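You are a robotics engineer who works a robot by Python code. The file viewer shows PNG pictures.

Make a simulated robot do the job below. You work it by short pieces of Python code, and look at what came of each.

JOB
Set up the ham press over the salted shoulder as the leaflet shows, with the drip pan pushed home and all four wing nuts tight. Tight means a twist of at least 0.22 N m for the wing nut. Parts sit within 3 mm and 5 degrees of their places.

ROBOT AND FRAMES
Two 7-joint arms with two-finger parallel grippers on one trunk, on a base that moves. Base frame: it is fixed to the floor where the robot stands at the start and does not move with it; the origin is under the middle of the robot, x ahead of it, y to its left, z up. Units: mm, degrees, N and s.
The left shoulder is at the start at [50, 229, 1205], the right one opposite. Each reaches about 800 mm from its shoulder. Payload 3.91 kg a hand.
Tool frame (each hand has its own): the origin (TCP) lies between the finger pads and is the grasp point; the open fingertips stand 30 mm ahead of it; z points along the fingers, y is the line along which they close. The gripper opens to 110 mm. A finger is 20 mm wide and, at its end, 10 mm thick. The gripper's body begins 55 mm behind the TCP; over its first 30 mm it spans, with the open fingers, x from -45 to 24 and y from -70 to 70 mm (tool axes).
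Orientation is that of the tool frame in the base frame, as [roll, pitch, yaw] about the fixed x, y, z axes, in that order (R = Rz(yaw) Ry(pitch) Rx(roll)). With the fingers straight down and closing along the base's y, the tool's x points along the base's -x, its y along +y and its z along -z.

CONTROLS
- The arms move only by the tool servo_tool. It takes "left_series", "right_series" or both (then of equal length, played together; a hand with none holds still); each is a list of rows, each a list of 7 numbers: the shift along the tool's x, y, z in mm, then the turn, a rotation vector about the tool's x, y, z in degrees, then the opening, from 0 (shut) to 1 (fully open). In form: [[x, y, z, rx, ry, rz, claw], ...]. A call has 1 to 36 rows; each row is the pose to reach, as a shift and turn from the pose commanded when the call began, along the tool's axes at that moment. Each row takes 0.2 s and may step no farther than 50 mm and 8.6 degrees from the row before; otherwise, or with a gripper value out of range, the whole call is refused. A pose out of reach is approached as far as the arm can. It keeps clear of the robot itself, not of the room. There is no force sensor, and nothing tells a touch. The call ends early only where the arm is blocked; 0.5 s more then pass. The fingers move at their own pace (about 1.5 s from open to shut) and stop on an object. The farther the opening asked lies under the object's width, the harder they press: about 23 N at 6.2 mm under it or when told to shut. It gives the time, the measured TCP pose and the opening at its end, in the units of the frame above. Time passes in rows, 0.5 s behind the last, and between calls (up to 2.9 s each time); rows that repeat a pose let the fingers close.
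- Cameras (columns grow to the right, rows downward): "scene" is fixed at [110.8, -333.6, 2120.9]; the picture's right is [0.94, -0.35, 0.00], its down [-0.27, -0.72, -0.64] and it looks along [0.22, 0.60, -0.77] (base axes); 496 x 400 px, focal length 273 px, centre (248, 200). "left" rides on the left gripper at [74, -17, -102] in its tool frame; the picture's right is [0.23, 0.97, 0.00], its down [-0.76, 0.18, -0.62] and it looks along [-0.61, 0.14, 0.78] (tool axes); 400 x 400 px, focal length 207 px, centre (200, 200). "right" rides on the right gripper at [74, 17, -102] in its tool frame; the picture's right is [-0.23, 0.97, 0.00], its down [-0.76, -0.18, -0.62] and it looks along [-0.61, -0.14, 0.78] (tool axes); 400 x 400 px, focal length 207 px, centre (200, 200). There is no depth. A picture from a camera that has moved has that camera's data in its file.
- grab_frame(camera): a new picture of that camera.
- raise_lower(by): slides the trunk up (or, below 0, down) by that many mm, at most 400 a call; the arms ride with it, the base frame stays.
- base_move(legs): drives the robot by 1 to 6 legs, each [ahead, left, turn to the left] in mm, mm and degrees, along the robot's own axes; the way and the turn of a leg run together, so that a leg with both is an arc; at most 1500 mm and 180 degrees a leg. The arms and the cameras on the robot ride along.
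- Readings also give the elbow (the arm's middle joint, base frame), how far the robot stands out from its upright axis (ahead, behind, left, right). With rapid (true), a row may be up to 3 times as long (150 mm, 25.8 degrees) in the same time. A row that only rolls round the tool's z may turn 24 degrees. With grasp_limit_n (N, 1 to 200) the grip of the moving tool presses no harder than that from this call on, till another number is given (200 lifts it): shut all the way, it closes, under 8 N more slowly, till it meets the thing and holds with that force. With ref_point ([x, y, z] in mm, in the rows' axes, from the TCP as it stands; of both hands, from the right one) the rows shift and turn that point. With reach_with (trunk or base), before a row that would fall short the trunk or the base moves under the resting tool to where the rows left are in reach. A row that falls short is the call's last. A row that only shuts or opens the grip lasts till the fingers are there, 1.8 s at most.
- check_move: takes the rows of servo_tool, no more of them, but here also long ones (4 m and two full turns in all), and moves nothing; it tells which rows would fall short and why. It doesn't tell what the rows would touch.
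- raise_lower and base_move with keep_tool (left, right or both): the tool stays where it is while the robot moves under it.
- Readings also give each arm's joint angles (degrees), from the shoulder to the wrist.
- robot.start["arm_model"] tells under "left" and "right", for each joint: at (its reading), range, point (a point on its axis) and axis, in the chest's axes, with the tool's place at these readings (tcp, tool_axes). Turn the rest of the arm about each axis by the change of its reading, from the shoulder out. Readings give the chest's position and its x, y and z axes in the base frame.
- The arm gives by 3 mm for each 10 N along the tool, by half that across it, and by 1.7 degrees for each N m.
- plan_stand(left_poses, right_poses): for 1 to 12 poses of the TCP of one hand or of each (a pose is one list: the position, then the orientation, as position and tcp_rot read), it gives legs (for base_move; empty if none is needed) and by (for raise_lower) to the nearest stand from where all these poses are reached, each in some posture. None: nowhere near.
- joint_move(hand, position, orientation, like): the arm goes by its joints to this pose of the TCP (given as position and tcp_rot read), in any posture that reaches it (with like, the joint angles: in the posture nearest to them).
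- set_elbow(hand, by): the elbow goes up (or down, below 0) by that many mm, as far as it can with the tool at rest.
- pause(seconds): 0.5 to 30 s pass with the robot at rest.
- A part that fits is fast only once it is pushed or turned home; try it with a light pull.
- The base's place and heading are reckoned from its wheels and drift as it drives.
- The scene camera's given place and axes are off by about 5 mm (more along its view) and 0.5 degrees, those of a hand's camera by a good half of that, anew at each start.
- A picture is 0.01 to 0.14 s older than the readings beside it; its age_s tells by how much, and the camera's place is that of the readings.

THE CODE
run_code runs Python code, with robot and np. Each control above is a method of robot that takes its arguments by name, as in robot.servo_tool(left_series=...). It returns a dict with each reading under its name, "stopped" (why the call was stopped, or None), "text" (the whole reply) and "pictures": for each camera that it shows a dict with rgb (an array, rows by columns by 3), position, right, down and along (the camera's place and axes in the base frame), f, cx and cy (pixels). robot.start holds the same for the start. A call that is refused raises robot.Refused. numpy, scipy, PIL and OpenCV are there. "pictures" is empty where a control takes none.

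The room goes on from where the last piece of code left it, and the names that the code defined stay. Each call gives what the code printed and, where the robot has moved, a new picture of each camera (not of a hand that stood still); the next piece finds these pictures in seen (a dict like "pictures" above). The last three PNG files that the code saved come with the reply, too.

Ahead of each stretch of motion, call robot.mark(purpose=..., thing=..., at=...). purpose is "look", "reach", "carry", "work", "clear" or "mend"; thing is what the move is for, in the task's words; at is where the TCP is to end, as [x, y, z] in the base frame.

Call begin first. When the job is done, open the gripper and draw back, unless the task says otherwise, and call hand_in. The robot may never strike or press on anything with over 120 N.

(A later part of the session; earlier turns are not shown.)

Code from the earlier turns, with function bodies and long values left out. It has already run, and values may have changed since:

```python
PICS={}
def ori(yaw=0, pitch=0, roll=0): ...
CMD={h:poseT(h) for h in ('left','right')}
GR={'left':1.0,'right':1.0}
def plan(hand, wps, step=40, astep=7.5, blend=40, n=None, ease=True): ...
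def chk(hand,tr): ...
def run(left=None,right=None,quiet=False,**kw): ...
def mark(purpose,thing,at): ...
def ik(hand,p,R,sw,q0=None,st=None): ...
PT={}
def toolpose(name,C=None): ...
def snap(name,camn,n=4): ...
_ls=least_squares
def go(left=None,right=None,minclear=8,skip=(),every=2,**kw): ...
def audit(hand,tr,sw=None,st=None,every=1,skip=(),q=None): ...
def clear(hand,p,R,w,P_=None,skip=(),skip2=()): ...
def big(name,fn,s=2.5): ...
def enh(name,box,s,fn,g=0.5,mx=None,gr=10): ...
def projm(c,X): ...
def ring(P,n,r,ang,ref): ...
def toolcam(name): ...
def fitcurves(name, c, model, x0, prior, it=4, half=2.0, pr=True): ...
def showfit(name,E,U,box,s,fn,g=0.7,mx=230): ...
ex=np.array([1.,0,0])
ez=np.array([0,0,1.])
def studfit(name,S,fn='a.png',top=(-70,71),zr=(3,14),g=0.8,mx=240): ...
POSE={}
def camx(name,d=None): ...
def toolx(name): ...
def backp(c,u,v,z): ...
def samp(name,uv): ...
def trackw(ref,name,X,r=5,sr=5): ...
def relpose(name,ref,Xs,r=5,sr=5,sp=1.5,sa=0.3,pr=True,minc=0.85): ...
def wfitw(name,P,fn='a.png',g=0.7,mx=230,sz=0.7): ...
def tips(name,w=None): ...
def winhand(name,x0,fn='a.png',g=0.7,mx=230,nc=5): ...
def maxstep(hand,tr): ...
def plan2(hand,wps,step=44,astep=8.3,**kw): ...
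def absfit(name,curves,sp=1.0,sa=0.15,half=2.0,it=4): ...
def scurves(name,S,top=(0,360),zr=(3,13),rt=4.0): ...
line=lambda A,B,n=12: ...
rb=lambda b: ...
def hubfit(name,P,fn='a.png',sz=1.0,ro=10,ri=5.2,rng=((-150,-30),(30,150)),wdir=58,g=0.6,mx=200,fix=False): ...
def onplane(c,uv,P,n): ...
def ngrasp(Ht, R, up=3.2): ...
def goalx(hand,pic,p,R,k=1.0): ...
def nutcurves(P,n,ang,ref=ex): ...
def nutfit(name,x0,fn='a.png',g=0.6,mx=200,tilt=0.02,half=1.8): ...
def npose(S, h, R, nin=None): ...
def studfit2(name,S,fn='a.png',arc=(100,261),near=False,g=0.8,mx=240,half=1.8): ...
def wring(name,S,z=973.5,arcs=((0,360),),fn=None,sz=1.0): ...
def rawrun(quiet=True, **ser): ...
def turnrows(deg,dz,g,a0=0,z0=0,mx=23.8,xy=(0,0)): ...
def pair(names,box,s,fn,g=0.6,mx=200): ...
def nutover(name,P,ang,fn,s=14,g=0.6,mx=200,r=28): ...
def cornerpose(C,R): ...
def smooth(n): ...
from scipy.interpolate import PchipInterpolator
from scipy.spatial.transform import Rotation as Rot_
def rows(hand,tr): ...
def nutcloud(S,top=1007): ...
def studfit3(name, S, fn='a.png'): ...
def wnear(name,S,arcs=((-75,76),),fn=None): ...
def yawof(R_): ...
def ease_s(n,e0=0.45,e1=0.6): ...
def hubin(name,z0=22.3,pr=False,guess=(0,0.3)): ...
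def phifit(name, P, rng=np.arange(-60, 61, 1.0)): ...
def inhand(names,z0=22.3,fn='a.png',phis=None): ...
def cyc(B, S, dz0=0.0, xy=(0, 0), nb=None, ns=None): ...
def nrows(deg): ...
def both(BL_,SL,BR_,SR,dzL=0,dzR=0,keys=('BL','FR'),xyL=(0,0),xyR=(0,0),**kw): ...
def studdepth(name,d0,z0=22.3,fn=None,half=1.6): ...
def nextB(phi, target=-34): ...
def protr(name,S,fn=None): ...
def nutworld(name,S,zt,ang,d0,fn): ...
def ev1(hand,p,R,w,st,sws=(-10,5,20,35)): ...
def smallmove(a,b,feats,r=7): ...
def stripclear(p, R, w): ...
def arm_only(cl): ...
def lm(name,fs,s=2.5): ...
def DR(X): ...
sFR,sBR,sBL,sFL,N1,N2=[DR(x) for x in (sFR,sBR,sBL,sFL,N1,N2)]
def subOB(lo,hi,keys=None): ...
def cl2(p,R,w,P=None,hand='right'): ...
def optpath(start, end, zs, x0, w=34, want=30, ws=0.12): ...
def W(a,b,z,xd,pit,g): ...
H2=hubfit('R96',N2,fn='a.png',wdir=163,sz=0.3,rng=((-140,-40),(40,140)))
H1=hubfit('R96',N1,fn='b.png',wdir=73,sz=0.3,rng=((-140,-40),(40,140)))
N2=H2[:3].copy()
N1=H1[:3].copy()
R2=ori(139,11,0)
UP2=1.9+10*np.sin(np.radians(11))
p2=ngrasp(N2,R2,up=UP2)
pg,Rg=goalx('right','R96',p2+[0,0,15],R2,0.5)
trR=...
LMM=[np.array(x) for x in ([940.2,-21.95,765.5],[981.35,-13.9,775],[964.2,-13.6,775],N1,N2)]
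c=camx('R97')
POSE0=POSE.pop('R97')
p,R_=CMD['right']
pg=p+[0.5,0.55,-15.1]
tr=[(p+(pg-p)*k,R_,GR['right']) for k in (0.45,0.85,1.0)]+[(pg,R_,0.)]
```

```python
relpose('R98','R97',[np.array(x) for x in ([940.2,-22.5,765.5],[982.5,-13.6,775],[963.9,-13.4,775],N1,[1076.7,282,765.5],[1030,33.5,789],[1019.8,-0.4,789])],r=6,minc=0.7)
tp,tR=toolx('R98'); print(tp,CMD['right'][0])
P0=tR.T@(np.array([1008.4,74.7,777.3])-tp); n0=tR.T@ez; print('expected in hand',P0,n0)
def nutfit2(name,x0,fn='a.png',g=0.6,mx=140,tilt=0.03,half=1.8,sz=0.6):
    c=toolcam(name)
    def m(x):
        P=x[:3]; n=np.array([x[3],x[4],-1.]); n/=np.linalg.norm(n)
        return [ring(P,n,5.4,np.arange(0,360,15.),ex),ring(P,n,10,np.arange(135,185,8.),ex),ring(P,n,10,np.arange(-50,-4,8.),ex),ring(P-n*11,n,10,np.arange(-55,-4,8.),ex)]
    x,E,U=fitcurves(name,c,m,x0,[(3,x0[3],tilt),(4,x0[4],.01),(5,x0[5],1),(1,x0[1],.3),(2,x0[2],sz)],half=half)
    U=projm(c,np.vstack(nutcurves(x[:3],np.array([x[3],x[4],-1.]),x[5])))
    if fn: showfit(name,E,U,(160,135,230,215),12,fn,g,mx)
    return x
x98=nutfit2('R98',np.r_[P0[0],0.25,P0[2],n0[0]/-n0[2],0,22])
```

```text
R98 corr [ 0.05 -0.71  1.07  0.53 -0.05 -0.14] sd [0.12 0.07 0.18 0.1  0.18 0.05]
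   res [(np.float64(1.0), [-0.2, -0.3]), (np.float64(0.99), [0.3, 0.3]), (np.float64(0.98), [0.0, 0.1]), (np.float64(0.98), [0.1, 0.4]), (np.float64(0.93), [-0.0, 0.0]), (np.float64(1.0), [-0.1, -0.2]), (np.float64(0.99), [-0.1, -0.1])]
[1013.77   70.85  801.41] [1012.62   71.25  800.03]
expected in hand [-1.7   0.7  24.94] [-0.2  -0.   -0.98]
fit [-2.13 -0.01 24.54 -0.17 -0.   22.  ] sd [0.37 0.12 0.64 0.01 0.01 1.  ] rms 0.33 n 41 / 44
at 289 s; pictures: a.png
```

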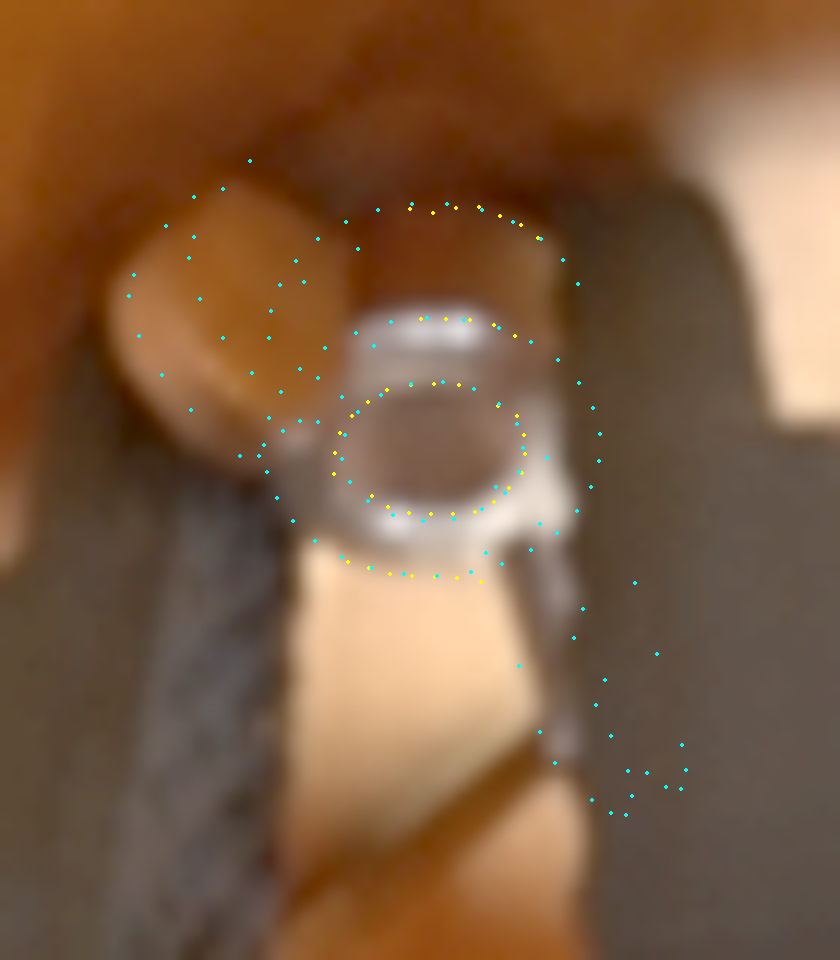

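```python
NIN2=np.array([-1.8,0.1,24.4]); TILT2=10.8; nn=np.array([-np.sin(np.radians(TILT2)),0,-np.cos(np.radians(TILT2))])
def npose2(S,h,xd,nin=NIN2,tilt=TILT2):
    R=ori(xd-180,tilt,0); return S+np.array([0,0,h+11])-R@nin,R
for xd in (218,128,38,-52):
    p,R=npose2(sFL,0,xd); q,P_,e,m=ik('right',p,R,4.5,np.array([100,35,-91,105,-79,92,-110+(218-xd)])); print(xd,p.round(1),round(e,1),q.round(),P_[3].round(),clear('right',p,R,19,P_,[],[('fing','studs'),('fing','bars')])[:2])
ph,Rh=npose2(sFL,23,218)
p0=CMD['right'][0]
K=np.array([[*p0,319,11],[p0[0],p0[1]-1,818,319,11],[1014.5,65,838,310,9],[1016,52,860,298,5],[1011,38,882,295,3],[1000,18,922,298,2],[975,-2,985,318,2],[935,15,1045,360,3],[860,85,1072,440,6],[780,175,1070,520,9],[730,228,1054,568,10.5],[*ph,578,TILT2]])
def path5(K,g,vmax=48,amax=21,slow=None,e0=0.5):
    d=np.diff(K,axis=0); L=np.linalg.norm(d[:,:3],axis=1); A=np.hypot(d[:,3],d[:,4])
    v=np.full(len(L),float(vmax)) if slow is None else np.array(slow,float)
    T_=np.r_[0,np.cumsum(np.maximum(L/v,A/amax))]; f=PchipInterpolator(T_,K,axis=0)
    n=int(np.ceil(T_[-1]+0.9)); s=ease_s(n,e0,0.5)*T_[-1]
    return [(x[:3],ori(x[3]-180,x[4],0),g) for x in f(s)]
trR=path5(K,0.,slow=[18,20,26,30,42,50,55,60,60,45,22])
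print(len(trR),maxstep('right',trR))
for t in trR: print(t[0].round(),round(yawof(t[1])+180)%360,cl2(t[0],t[1],19).round())
rw=np.array(rows('right',trR)); print(np.linalg.norm(np.diff(rw[:,3:6],axis=0),axis=1).round(1))
print(audit('right',trR,sw=4.5)); print(chk('right',trR))
```

```text
218 [ 714.   236.8 1018.9] 0.0 [ 101.   27.  -89.  109.  -89.   90. -103.] [ 797.  -64. 1191.] [(46, 'fing', 'board'), (72, 'fing', 'nuts')]
128 [ 714.9  245.7 1018.9] 0.0 [100.  17. -89.  95. -83. 103. -17.] [ 784.  -12. 1189.] [(46, 'fing', 'board'), (69, 'fing', 'nuts')]
38 [ 723.8  244.8 1018.9] 0.0 [100.  21. -91.  89. -71.  98.  64.] [ 790.  -31. 1187.] [(46, 'fing', 'board'), (64, 'fing', 'nuts')]
-52 [ 722.9  235.9 1018.9] 0.0 [101.  31. -91. 103. -75.  82. 156.] [ 800.  -87. 1190.] [(46, 'fing', 'board'), (61, 'fing', 'nuts')]
21 (np.float64(49.90983719638623), np.float64(21.92519451068723))
[1013.   71.  809.] 319 [25. 30. 18. 18. 76.]
[1013.   69.  826.] 317 [16. 28. 24. 22. 75.]
[1015.   61.  846.] 305 [16. 29. 32. 20. 70.]
[1015.   47.  868.] 296 [23. 36. 41. 23. 68.]
[1007.   30.  897.] 296 [33. 54. 51. 40. 73.]
[996.  13. 935.] 300 [39. 81. 63. 67. 75.]
[978.  -2. 980.] 316 [63. 97. 79. 69. 79.]
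[ 959.    2. 1015.] 334 [ 96. 114.  96.  67.  72.]
[ 939.   13. 1042.] 356 [113. 131. 113.  79.  77.]
[ 920.   25. 1054.] 16 [131. 151. 133.  98.  74.]
[ 901.   42. 1063.] 36 [149. 167. 149. 118.  69.]
[ 882.   62. 1069.] 57 [148. 177. 174. 148.  71.]
[ 863.   82. 1072.] 77 [144. 177. 225. 161.  73.]
[ 843.  103. 1072.] 97 [145. 167. 215. 146.  73.]
[ 823.  126. 1072.] 117 [126. 158. 208. 144.  73.]
[ 803.  149. 1071.] 138 [120. 153. 206. 154.  58.]
[ 782.  173. 1070.] 158 [123. 152. 207. 173.  51.]
[ 760.  197. 1066.] 180 [128. 153. 208. 192.  52.]
[ 739.  221. 1058.] 201 [125. 152. 206. 201.  63.]
[ 721.  233. 1048.] 214 [116. 151. 203. 200.  66.]
[ 714.  237. 1042.] 218 [110. 150. 200. 198.  69.]
[ 2.5 11.8  9.5  1.7  4.9 15.3 18.6 21.5 20.4 20.3 20.3 20.3 20.3 20.3 20.3 20.3 22.  21.  13.2  4.1]
right joint margin 11 end q [ 103.   27.  -88.  108.  -87.   92. -104.] elbow [ 795.  -64. 1202.] [(16, ('body', 'shank'), [1013.0, 69.0, 826.0]), (18, ('cam', 'wall'), [1013.0, 71.0, 809.0]), (18, ('wrist', 'shank'), [1013.0, 71.0, 809.0]), (20, ('cam', 'leaflet'), [1015.0, 61.0, 846.0])]
16
every row is in reach
at 289 s; pictures: scene
```

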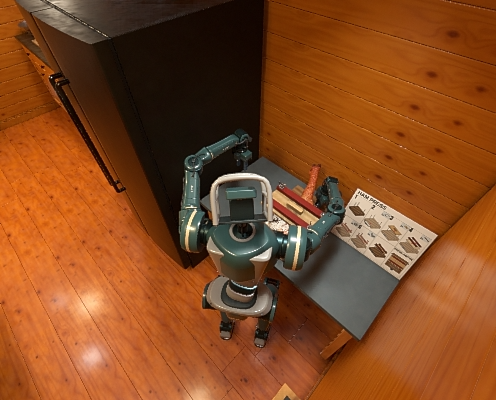

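```python
mark('carry','wing nut',trR[-1][0])
run(right=trR,rapid=True)
snap('R99','right',n=8); snap('L99','left',n=8); big('R99','r.png',2.5); enh('L99',(330,140,400,240),10,'l.png',0.6)
```

```text
t 293.9 stopped None base [329.75  55.12] 32.6 chest z 1136.9 out [675.0, 295.0, 372.0, 406.0]
left [ 750.98  469.66 1055.8 ] [180.   -0.1   0.2] w 46.0 elb [ 450.08  490.85 1226.2 ] q [108.6, 17.1, -104.3, 59.2, -70.4, 91.8, 7.7]
right [ 713.18  238.41 1042.1 ] [ 179.6   10.7 -142.1] w 17.9 elb [ 796.34  -62.13 1198.9 ] q [102.0, 26.6, -86.5, 108.1, -87.3, 92.3, -103.5]
right err [-0.8   1.61  0.17] [0.25, 0.32, -0.03]
at 294 s; pictures: scene, right, r.png, l.png
```

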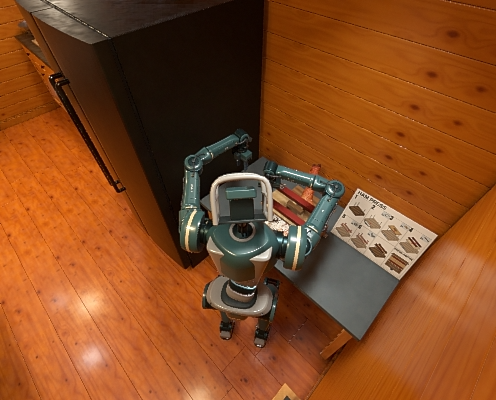

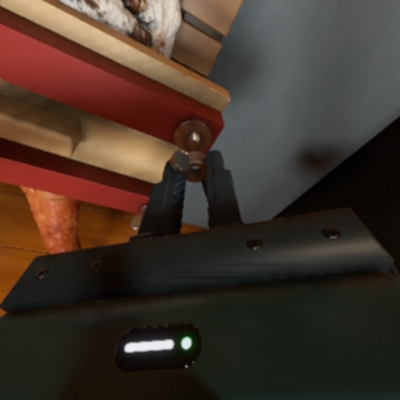

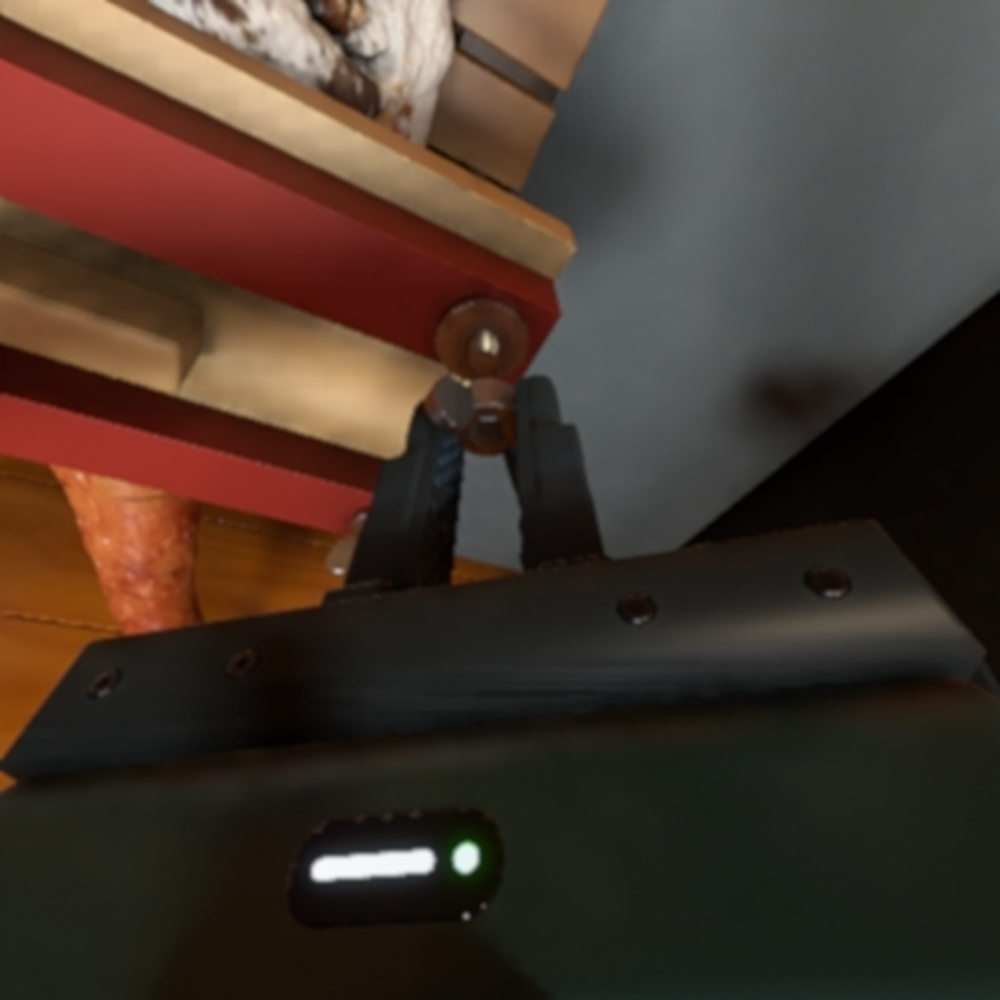

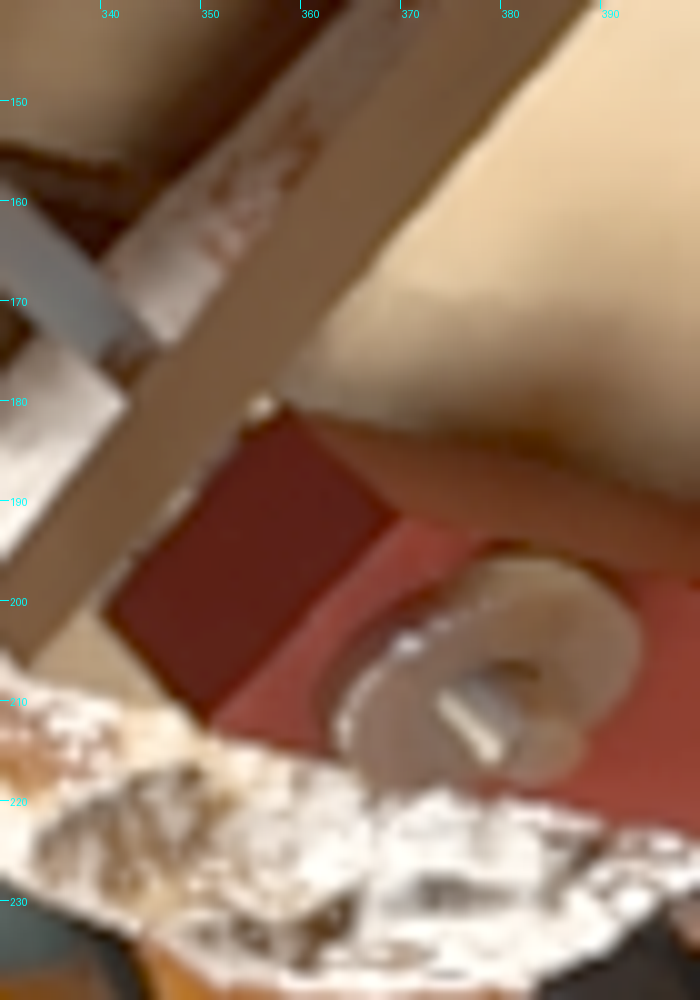

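```python
enh('R99',(168,112,224,192),13,'c.png',0.6,150)
S99=studfit2('R99',sFL,fn='a.png',g=0.6,mx=150)
print(S99,sFL)
x99=nutfit2('R99',x98,fn='b.png',mx=130)
```

```text
fit [718.34 241.64] sd [0.2  0.19] rms 0.52 n 27 / 27
[718.34 241.64 984.3 ] [718.91 240.79 984.3 ]
fit [-0.67 -0.03 21.5  -0.28 -0.   22.  ] sd [0.43 0.16 0.77 0.01 0.01 1.  ] rms 0.29 n 39 / 44
at 294 s; pictures: c.png, a.png, b.png
```

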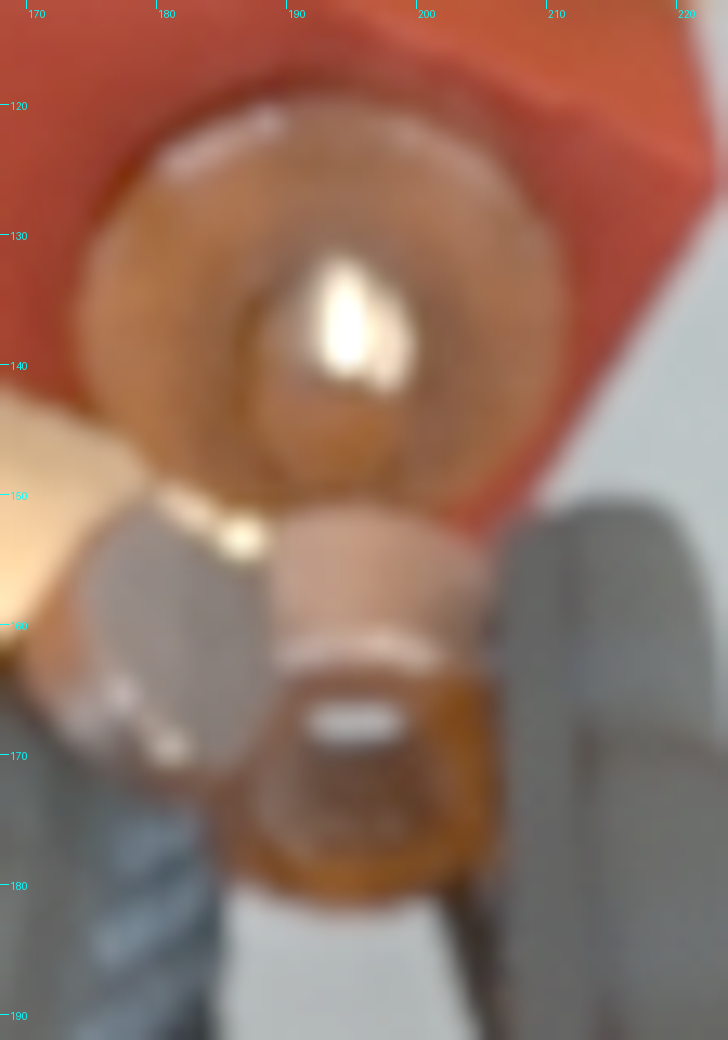

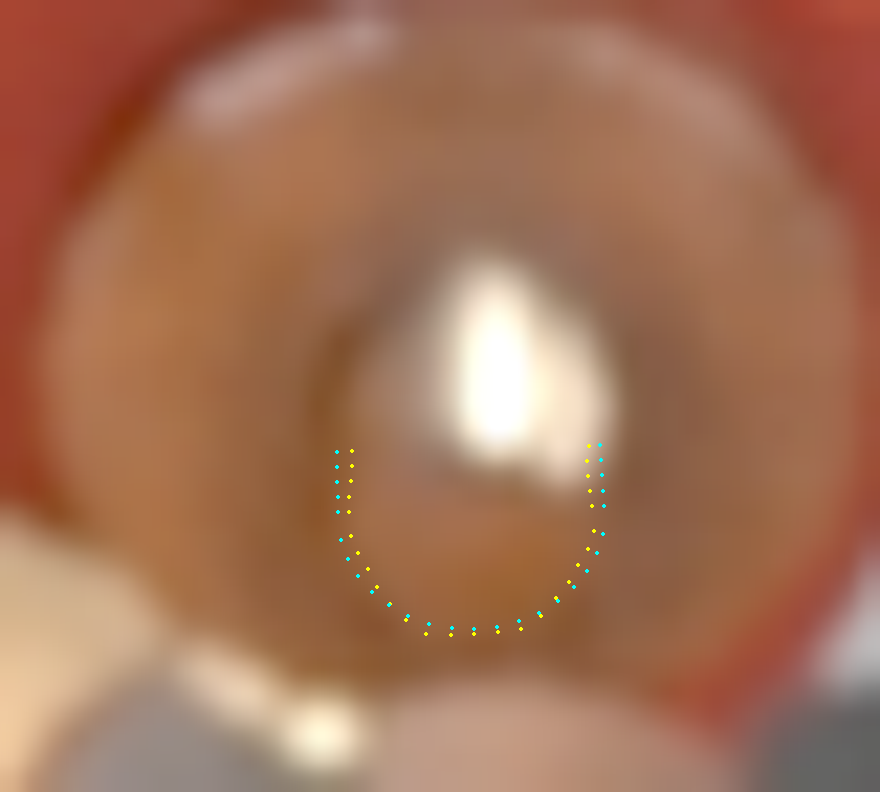

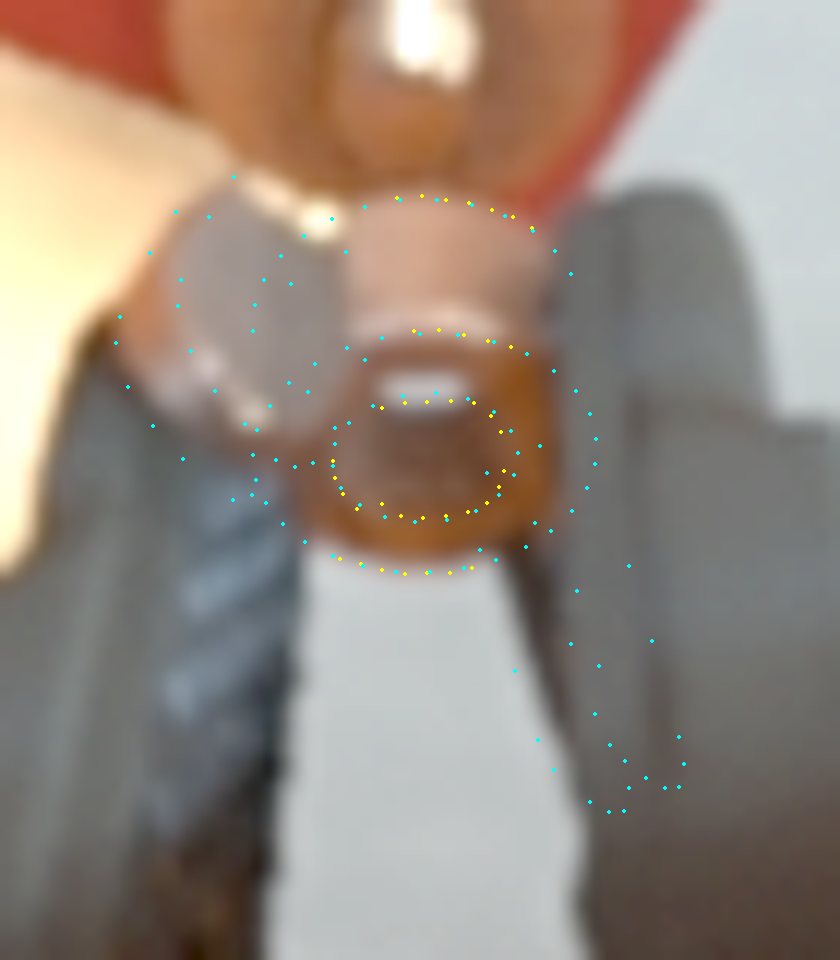

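```python
ct=toolcam('R99')
I=PICS['R99']['rgb'].astype(float)[:,:,2]; sub=I[164:172,189:202]; w_=np.maximum(sub-(sub.min()+0.35*(sub.max()-sub.min())),0); yy,xx=np.mgrid[164:172,189:202]
uv=np.array([(w_*(xx+.5)).sum(),(w_*(yy+.5)).sum()])/w_.sum(); print(uv,projm(ct,NIN2-nn*5.5))
M=backp(ct,uv[0],uv[1],29.8)[0]; print('mid',M,'top',M+nn*5.5)
NIN2b=M+nn*5.5
for nm,fn in (('R98','a.png'),('R99','b.png')):
    showfit(nm,np.zeros((0,2)),projm(toolcam(nm),np.vstack(nutcurves(NIN2b,nn,20))),(160,135,230,215),12,fn,0.6,130)
W99=wring('R99',sFL,z=973.5,arcs=((-115,116),),fn='c.png',sz=5)
W99b=wring('R99',sFL,z=973.5,arcs=((-115,116),),sz=0.01)
c=camx('R99'); print('bar corner top',backp(c,560/2.5,314/2.5,967.5),'board corner',backp(c,578/2.5,249/2.5,941.5))
SL=studfit2('L99',sFL,fn=None); WL=wring('L99',sFL,z=973.5,arcs=((-140,141),),sz=0.01)
print(SL,WL)
```

```text
[195.26 167.51] [[195.9 167.4]]
mid [-0.76 -0.38 29.8 ] top [-1.79 -0.38 24.4 ]
fit [719.77 242.16 972.61] sd [0.44 0.2  0.92] rms 0.22 n 38 / 39
fit [719.35 241.99 973.5 ] sd [0.08 0.07 0.01] rms 0.23 n 38 / 39
bar corner top [[701.26 263.03 967.5 ]] board corner [[688.15 266.47 941.5 ]]
fit [717.78 240.22] sd [0.21 0.2 ] rms 0.37 n 15 / 27
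fit [719.9  241.05 973.5 ] sd [0.14 0.14 0.01] rms 0.46 n 39 / 47
[717.78 240.22 984.3 ] [719.9  241.05 973.5 ]
at 294 s; pictures: a.png, b.png, c.png
```

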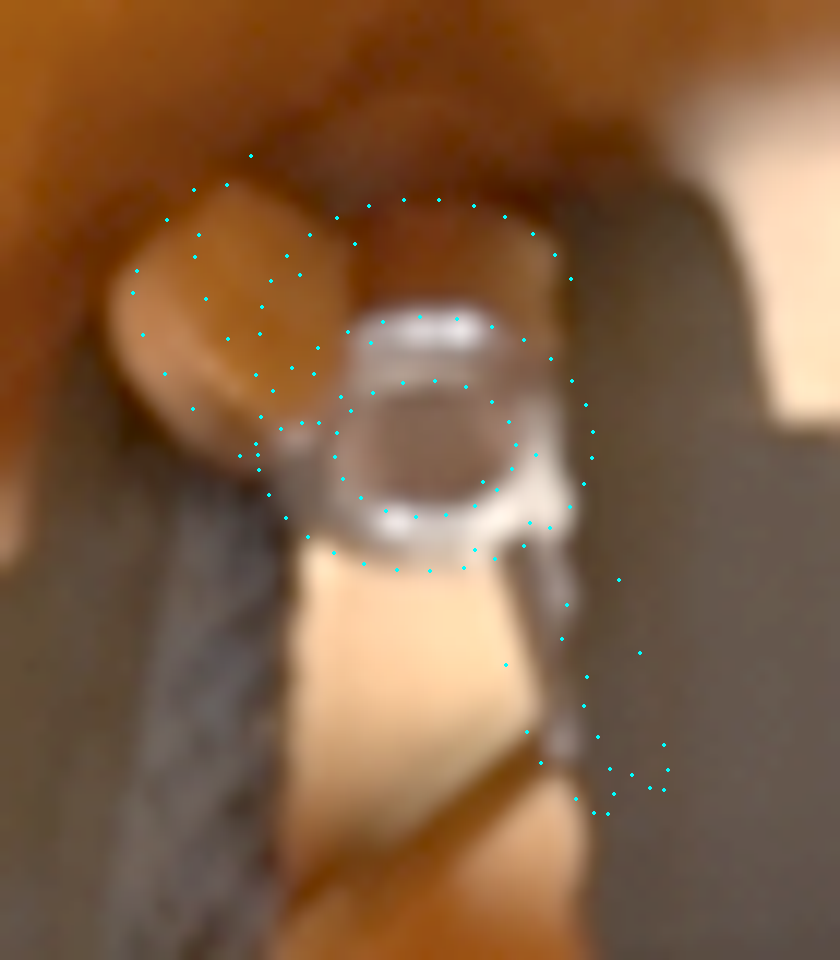

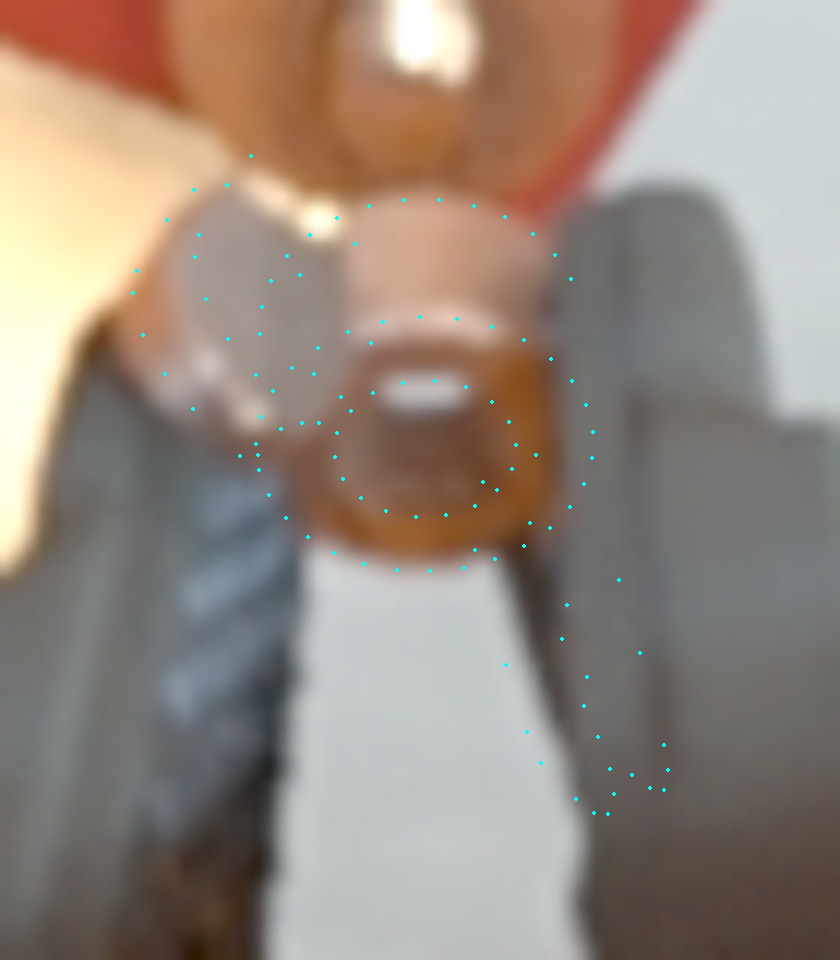

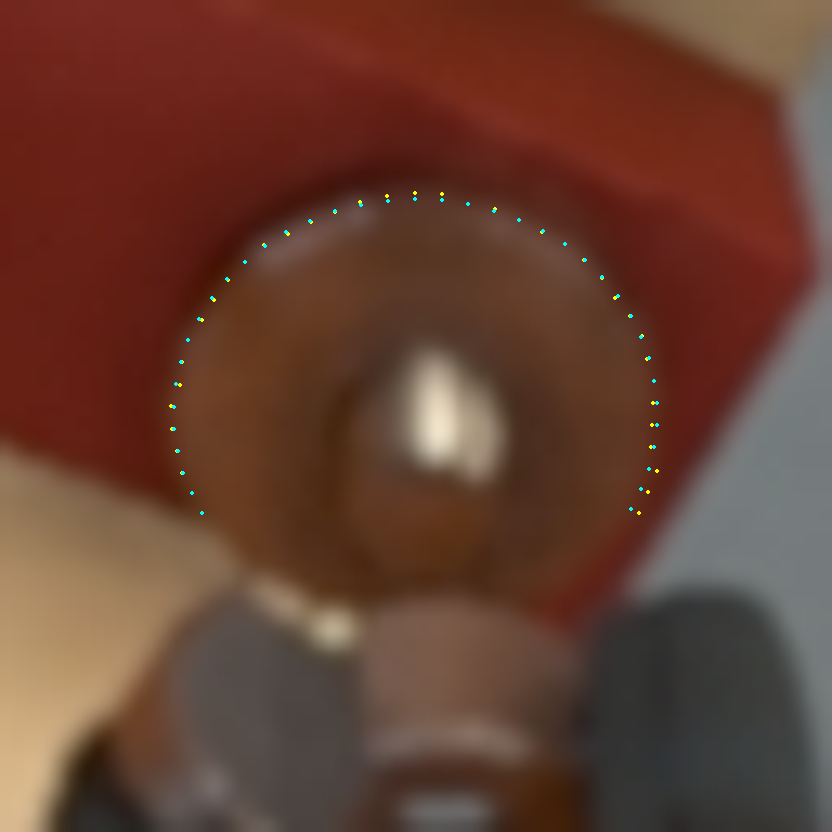

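```python
SF=np.array([718.4,241.6,984.3]); NIN2=np.array([-1.8,-0.25,24.4])
p,R=npose2(SF,3,218,NIN2); pg,Rg=goalx('right','R99',p,R); print(pg-CMD['right'][0])
p0,R0=CMD['right']
tr=plan('right',[(pg,Rg,0.)],n=3); tr=[(p0+(pg-p0)*np.array([kx,kx,kz]),t[1],0.) for t,kx,kz in zip(tr,(0.6,1,1),(0.45,0.85,1))]
mark('carry','wing nut',pg)
run(right=tr)
snap('R100','right',n=8); snap('L100','left',n=8)
c=camx('R99'); LM7=[backp(c,u/2.5,v/2.5,z)[0] for u,v,z in [(578,249,941.5),(560,314,967.5),(556,280,941.5),(570,90,818),(555,115,818),(460,35,818),(345,85,880),(335,15,885),(178,388,1000),(200,325,950),(420,140,925),(235,15,900)]]
relpose('R100','R99',LM7,minc=0.9)
tp,tR=toolx('R100'); print('nut base',tp+tR@(NIN2-nn*11),'axis',tR@nn,'stud',SF)
big('R100','r.png',2.5); enh('L100',(330,160,400,250),10,'l.png',0.6)
```

```text
[  0.04  -0.74 -20.55]
t 294.9 stopped None base [329.75  55.12] 32.6 chest z 1136.9 out [675.0, 295.0, 372.0, 405.0]
left [ 750.84  469.83 1055.8 ] [180.   -0.1   0.2] w 46.0 elb [ 450.08  490.85 1226.2 ] q [108.6, 17.1, -104.3, 59.2, -70.4, 91.8, 7.7]
right [ 711.72  238.09 1021.7 ] [-179.6   10.9 -141.9] w 17.9 elb [ 797.75  -59.26 1189.6 ] q [100.3, 26.7, -88.2, 109.4, -89.9, 91.0, -102.7]
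right err [-2.3   2.03  0.32] [-0.05, -0.01, 0.01]
R100 corr [ 0.49 -0.03  1.28  0.01  0.04 -0.12] sd [0.42 0.32 0.69 0.12 0.12 0.15]
   res [(np.float64(0.9), [0.1, 0.3]), (np.float64(1.0), [-0.1, -1.0]), (np.float64(0.97), [-0.1, -0.4]), (np.float64(1.0), [-0.1, -0.1]), (np.float64(0.99), [-0.1, -0.0]), (np.float64(1.0), [0.3, 0.0]), (np.float64(0.98), [0.8, -0.2]), (np.float64(0.93), [-2.2, 2.4]), (np.float64(0.97), [0.1, 0.8])]
nut base [718.12 240.93 988.97] axis [-0.01  0.01  1.  ] stud [718.4 241.6 984.3]
at 295 s; pictures: scene, right, r.png, l.png
```

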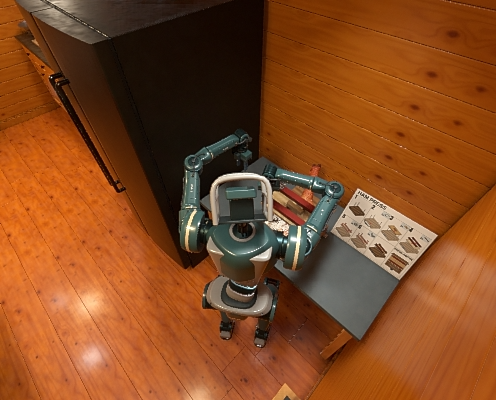

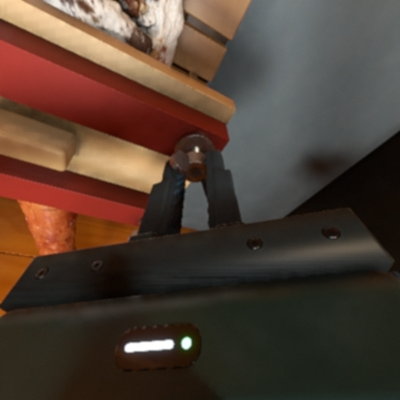

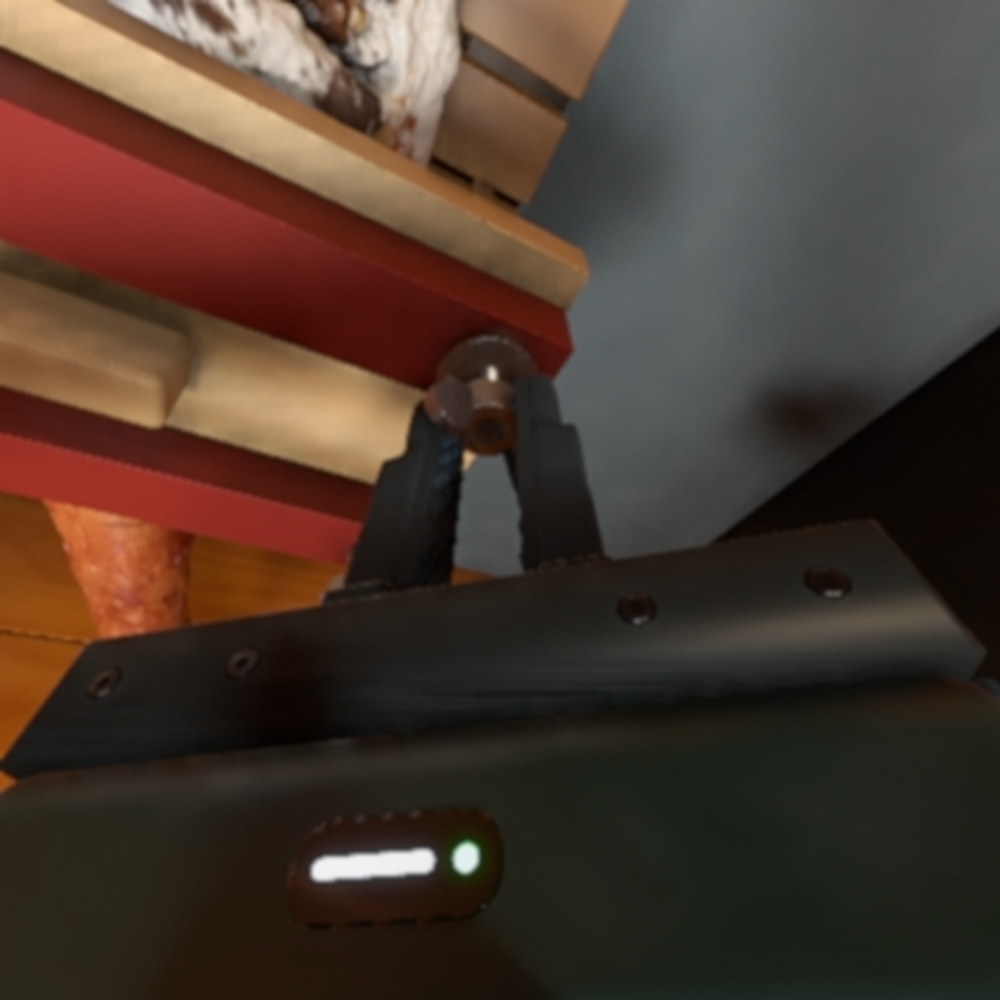

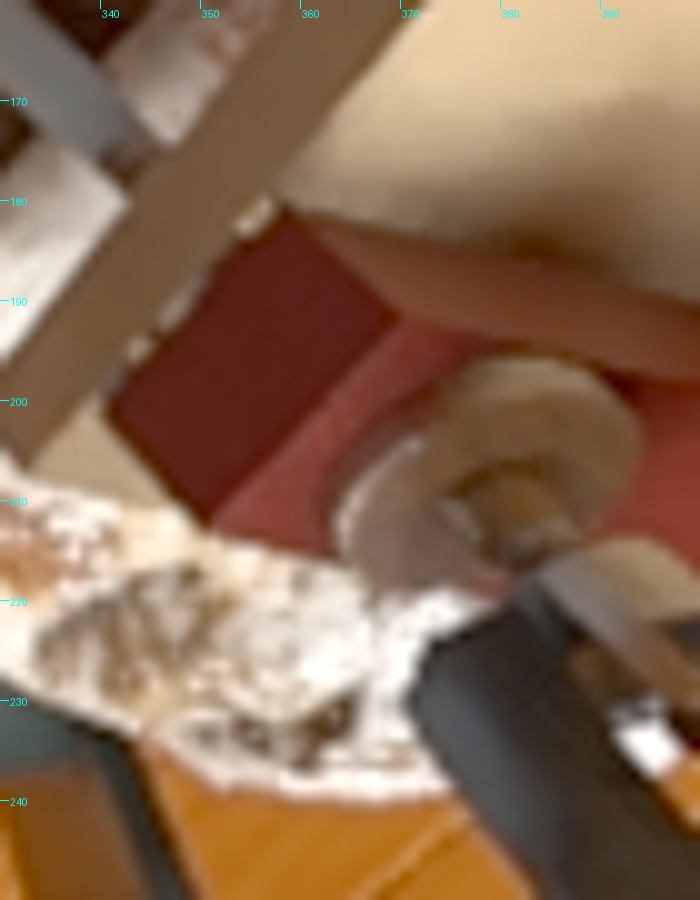

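```python
def relpose2(name,ref,Xs,mean,sp=0.5,sa=0.15,r=5,sr=4,minc=0.95,pr=True):
    POSE[name]=np.array(mean,float); ob_=[]
    for X in Xs:
        X=np.array(X,float); ub=projm(camx(name),X)[0]; ua=projm(camx(ref),X)[0]
        if min(ub.min(),ua.min())<r+2 or max(ub[0],ua[0])>398-r: continue
        uv,cc=trackw(ref,name,X,r,sr)
        if cc>minc: ob_.append((X,uv,cc))
    XX=np.array([o[0] for o in ob_]);UU=np.array([o[1] for o in ob_])
    f=lambda d:np.r_[((projm(camx(name,d),XX)-UU)/0.3).ravel(),(d[:3]-mean[:3])/sp,(d[3:]-mean[3:])/sa]
    s=_ls(f,np.array(mean,float),loss='soft_l1'); POSE[name]=s.x
    if pr:
        print(name,'corr',s.x.round(2),'mean',np.round(mean,2),'sd',np.sqrt(np.diag(np.linalg.inv(s.jac.T@s.jac))).round(2))
        print('   res',[(float(round(o[2],2)),np.round(e,1).tolist()) for o,e in zip(ob_,(f(s.x)[:-6]*.3).reshape(-1,2))])
    return s.x
def meanfrom(name,p,R):
    tp,tR=toolpose(name); return np.r_[p-tp,np.degrees(Rot_.from_matrix(R@tR.T).as_rotvec())]
p,R=npose2(SF,3,218,NIN2)
relpose2('R100','R99',LM7,meanfrom('R100',p,R))
tp,tR=toolx('R100'); B100=tp+tR@(NIN2-nn*11); print('nut base',B100,'axis',tR@nn,'stud',SF)
W100=wring('R100',SF,z=973.5,arcs=((-65,66),),fn='a.png',sz=0.01); print(W100-W99b)
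# left view: anchor on the washer ring, overlay stud and nut
d=np.r_[(SF-[0,0,9])-wring('L100',sFL,z=975.3,arcs=((-140,141),),sz=0.01)]; POSE['L100']=np.r_[d,0,0,0]; print(d)
cL=camx('L100'); ref=np.array(cL['position'])-SF; ref[2]=0; ref/=np.linalg.norm(ref)
U=projm(cL,np.vstack([ring(SF,ez,4,np.arange(0,360,20.),ex),ring(SF-[0,0,9],ez,16,np.arange(0,360,10.),ex),ring(SF-[0,0,9],ez,5,np.arange(-90,91,20.),ref),ring(B100,ez,10,np.arange(0,360,8.),ex)]))
showfit('L100',np.zeros((0,2)),U,(355,190,400,240),18,'b.png',0.6,200)
cL=camx('L100'); POSE['L99']=POSE['L100']+0; U=projm(camx('L99'),np.vstack([ring(SF,ez,4,np.arange(0,360,20.),ex),ring(SF-[0,0,9],ez,16,np.arange(0,360,10.),ex),ring(SF-[0,0,9],ez,5,np.arange(-90,91,20.),ref)]))
showfit('L99',np.zeros((0,2)),U,(355,190,400,240),18,'c.png',0.6,200)
```

```text
R100 corr [ 1.12  0.18 -0.49  0.08  0.18 -0.05] mean [ 0.95  0.45 -0.38  0.31  0.33 -0.06] sd [0.31 0.3  0.39 0.12 0.1  0.12]
   res [(1.0, [0.2, -0.4]), (0.97, [0.0, 0.1]), (1.0, [-0.1, 0.0]), (0.99, [-0.1, 0.1]), (1.0, [0.0, -0.1]), (0.98, [0.1, -0.3]), (0.97, [-0.2, 0.8])]
nut base [718.66 241.19 987.18] axis [-0.  0.  1.] stud [718.4 241.6 984.3]
fit [719.6  241.87 973.5 ] sd [0.08 0.11 0.01] rms 0.21 n 22 / 22
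[ 0.24 -0.11  0.  ]
fit [720.59 243.33 975.3 ] sd [0.14 0.13 0.01] rms 0.47 n 38 / 47
[-2.19 -1.73 -0.  ]
at 295 s; pictures: a.png, b.png, c.png
```

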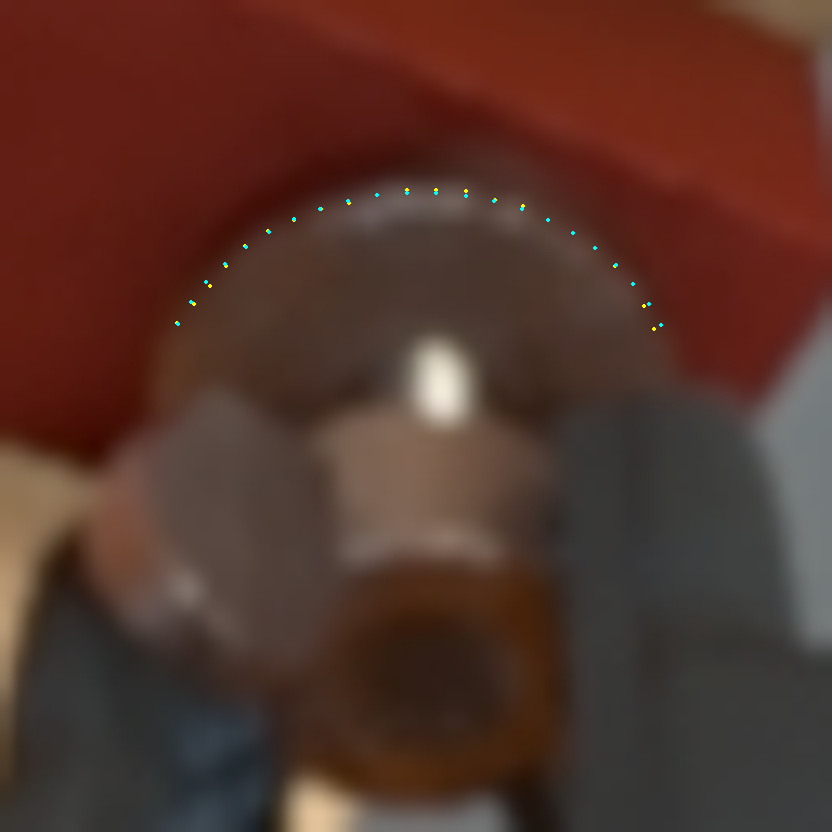

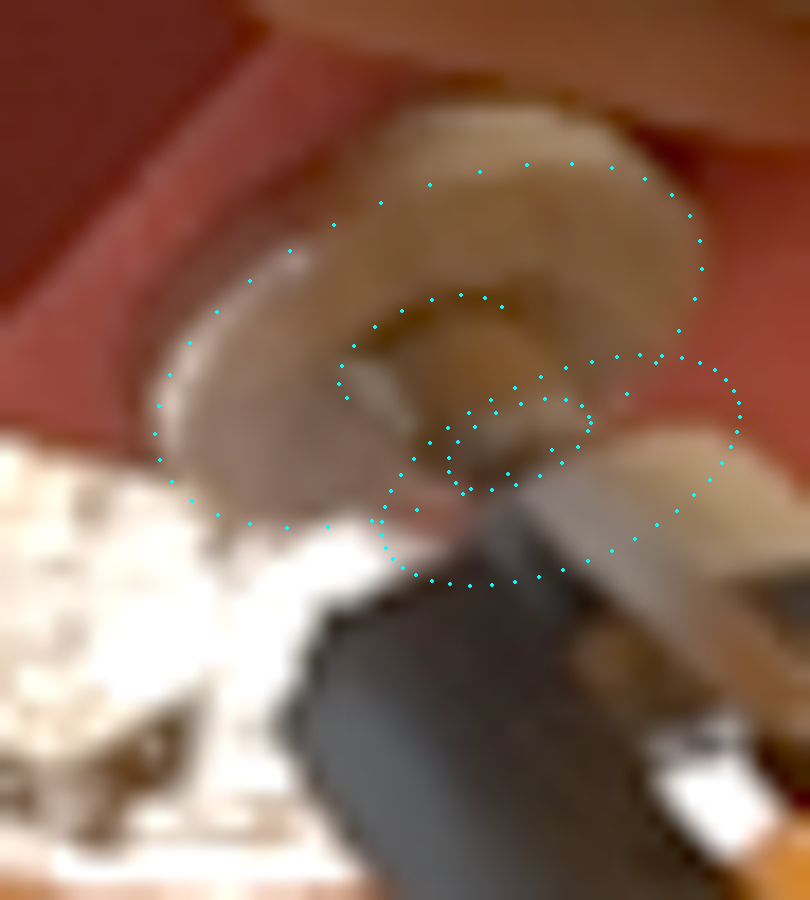

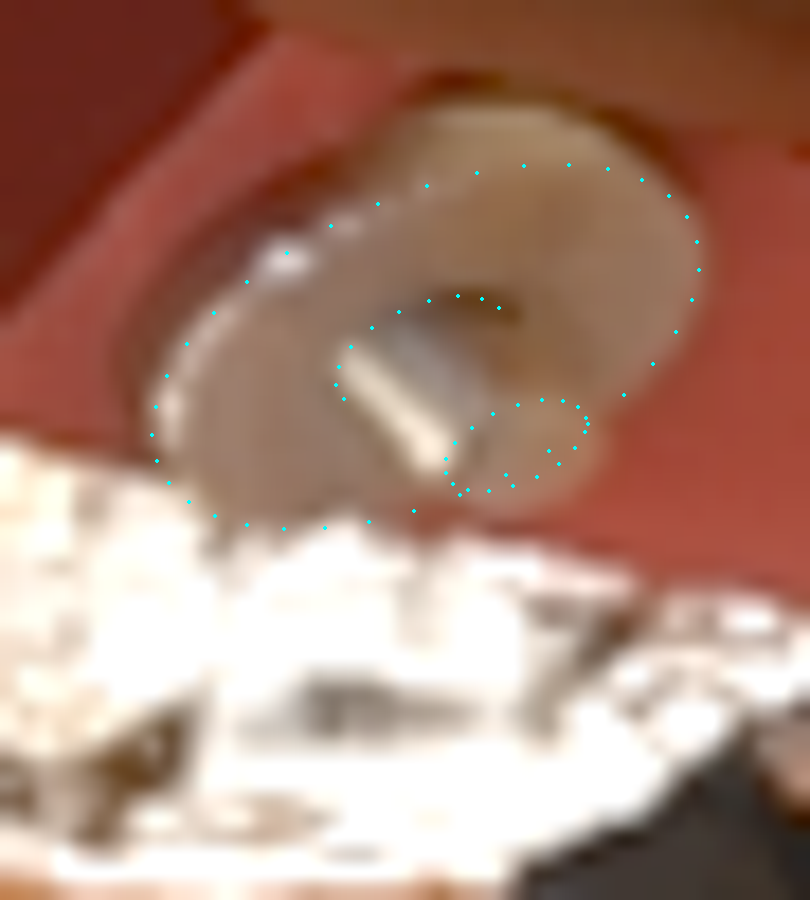

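```python
snap('L100b','left',n=16); POSE['L100b']=POSE['L100']+np.r_[toolpose('L100')[0]-toolpose('L100b')[0],0,0,0]
cL=camx('L99'); ref=np.array(cL['position'])-SF; ref[2]=0; ref/=np.linalg.norm(ref); side=np.cross(ez,ref)
def mS(x):
    P=SF+side*x[0]+ez*x[1]
    return [ring(P-[0,0,1],ez,5,np.arange(95,235,10.),ref)]
for half in (1.5,):
    xs,E,U=fitcurves('L99',cL,lambda x:[ring(SF+side*x[0]+ez*x[1],ez,4.3,np.arange(125,266,10.),ref)],[0,1.3],[],half=half)
showfit('L99',E,U,(365,198,400,230),24,'a.png',0.6,200)
cL=camx('L100b')
def mN(x):
    P=SF+side*x[0]+ez*x[1]
    return [ring(P,ez,10,np.arange(-85,-20,6.),ref),P-side*10+np.outer(np.arange(1.5,6,1.),ez)]
xn,E,U=fitcurves('L100b',cL,mN,[1.2,7.3],[],half=2)
U=np.vstack([U,projm(cL,np.vstack(nutcurves(SF+side*xn[0]+ez*(xn[1]+11),ez,238)))])
showfit('L100b',E,U,(365,200,400,245),22,'b.png',0.6,200)
print(side,xs,xn)
```

```text
fit [0.67 1.85] sd [0.21 0.17] rms 0.07 n 10 / 15
fit [1.6  8.63] sd [0.14 0.22] rms 0.19 n 15 / 16
[-0.91  0.41  0.  ] [0.67 1.85] [1.6  8.63]
at 295 s; pictures: a.png, b.png
```

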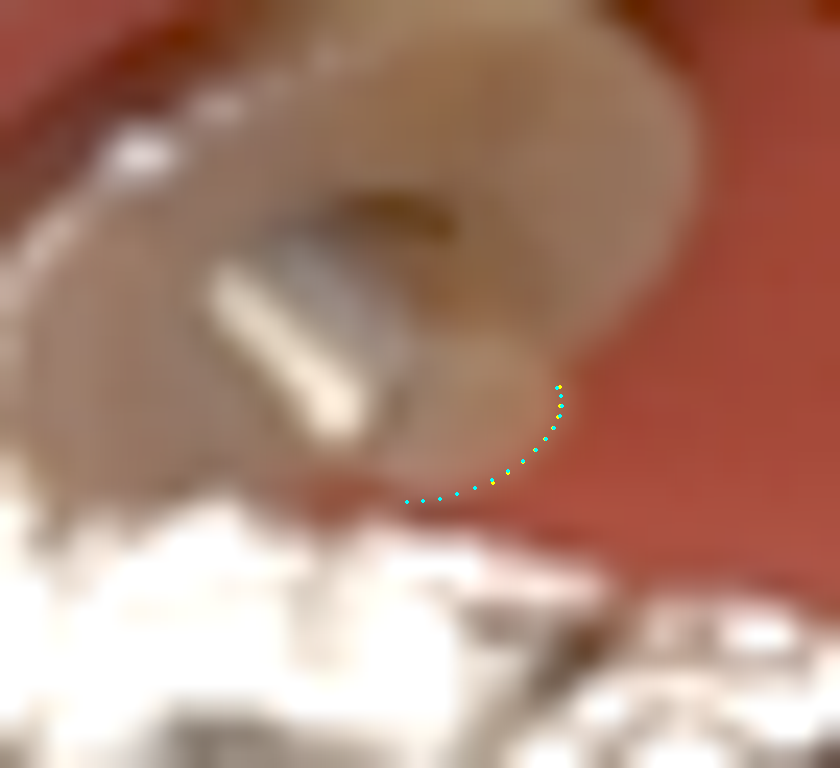

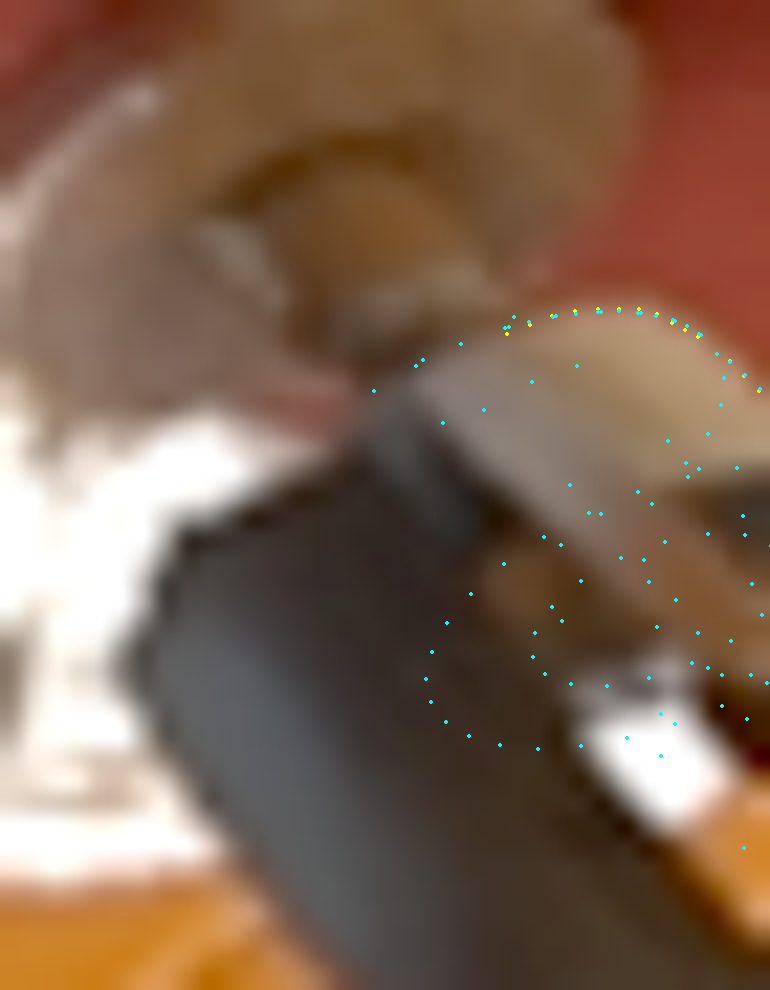

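```python
DRv=B100-SF; u=np.array(camx('R100')['position'])-B100; u/=u[2]
v=np.array(cL['position'])-SF; te=v[2]/np.linalg.norm(v[:2]); print(DRv,u,te)
def f(D):
    dl=D[2]-DRv[2]
    return np.r_[(D[:2]-DRv[:2]-dl*u[:2])/0.4,dl/1.3,(D@side-1.1)/0.45,(D[2]-(D@ref)*te-6.6)/0.5]
s=_ls(f,DRv); print(s.x,s.fun.round(1),np.sqrt(np.diag(np.linalg.inv(s.jac.T@s.jac))))
D100=s.x
```

```text
[ 0.26 -0.41  2.88] [-0.74 -0.35  1.  ] 0.6593462653928178
[-1.61 -1.25  5.23] [-0.3 -0.1  1.8 -0.3 -0.4] [0.33 0.35 0.36]
at 295 s; pictures: none, as the robot has not moved
```

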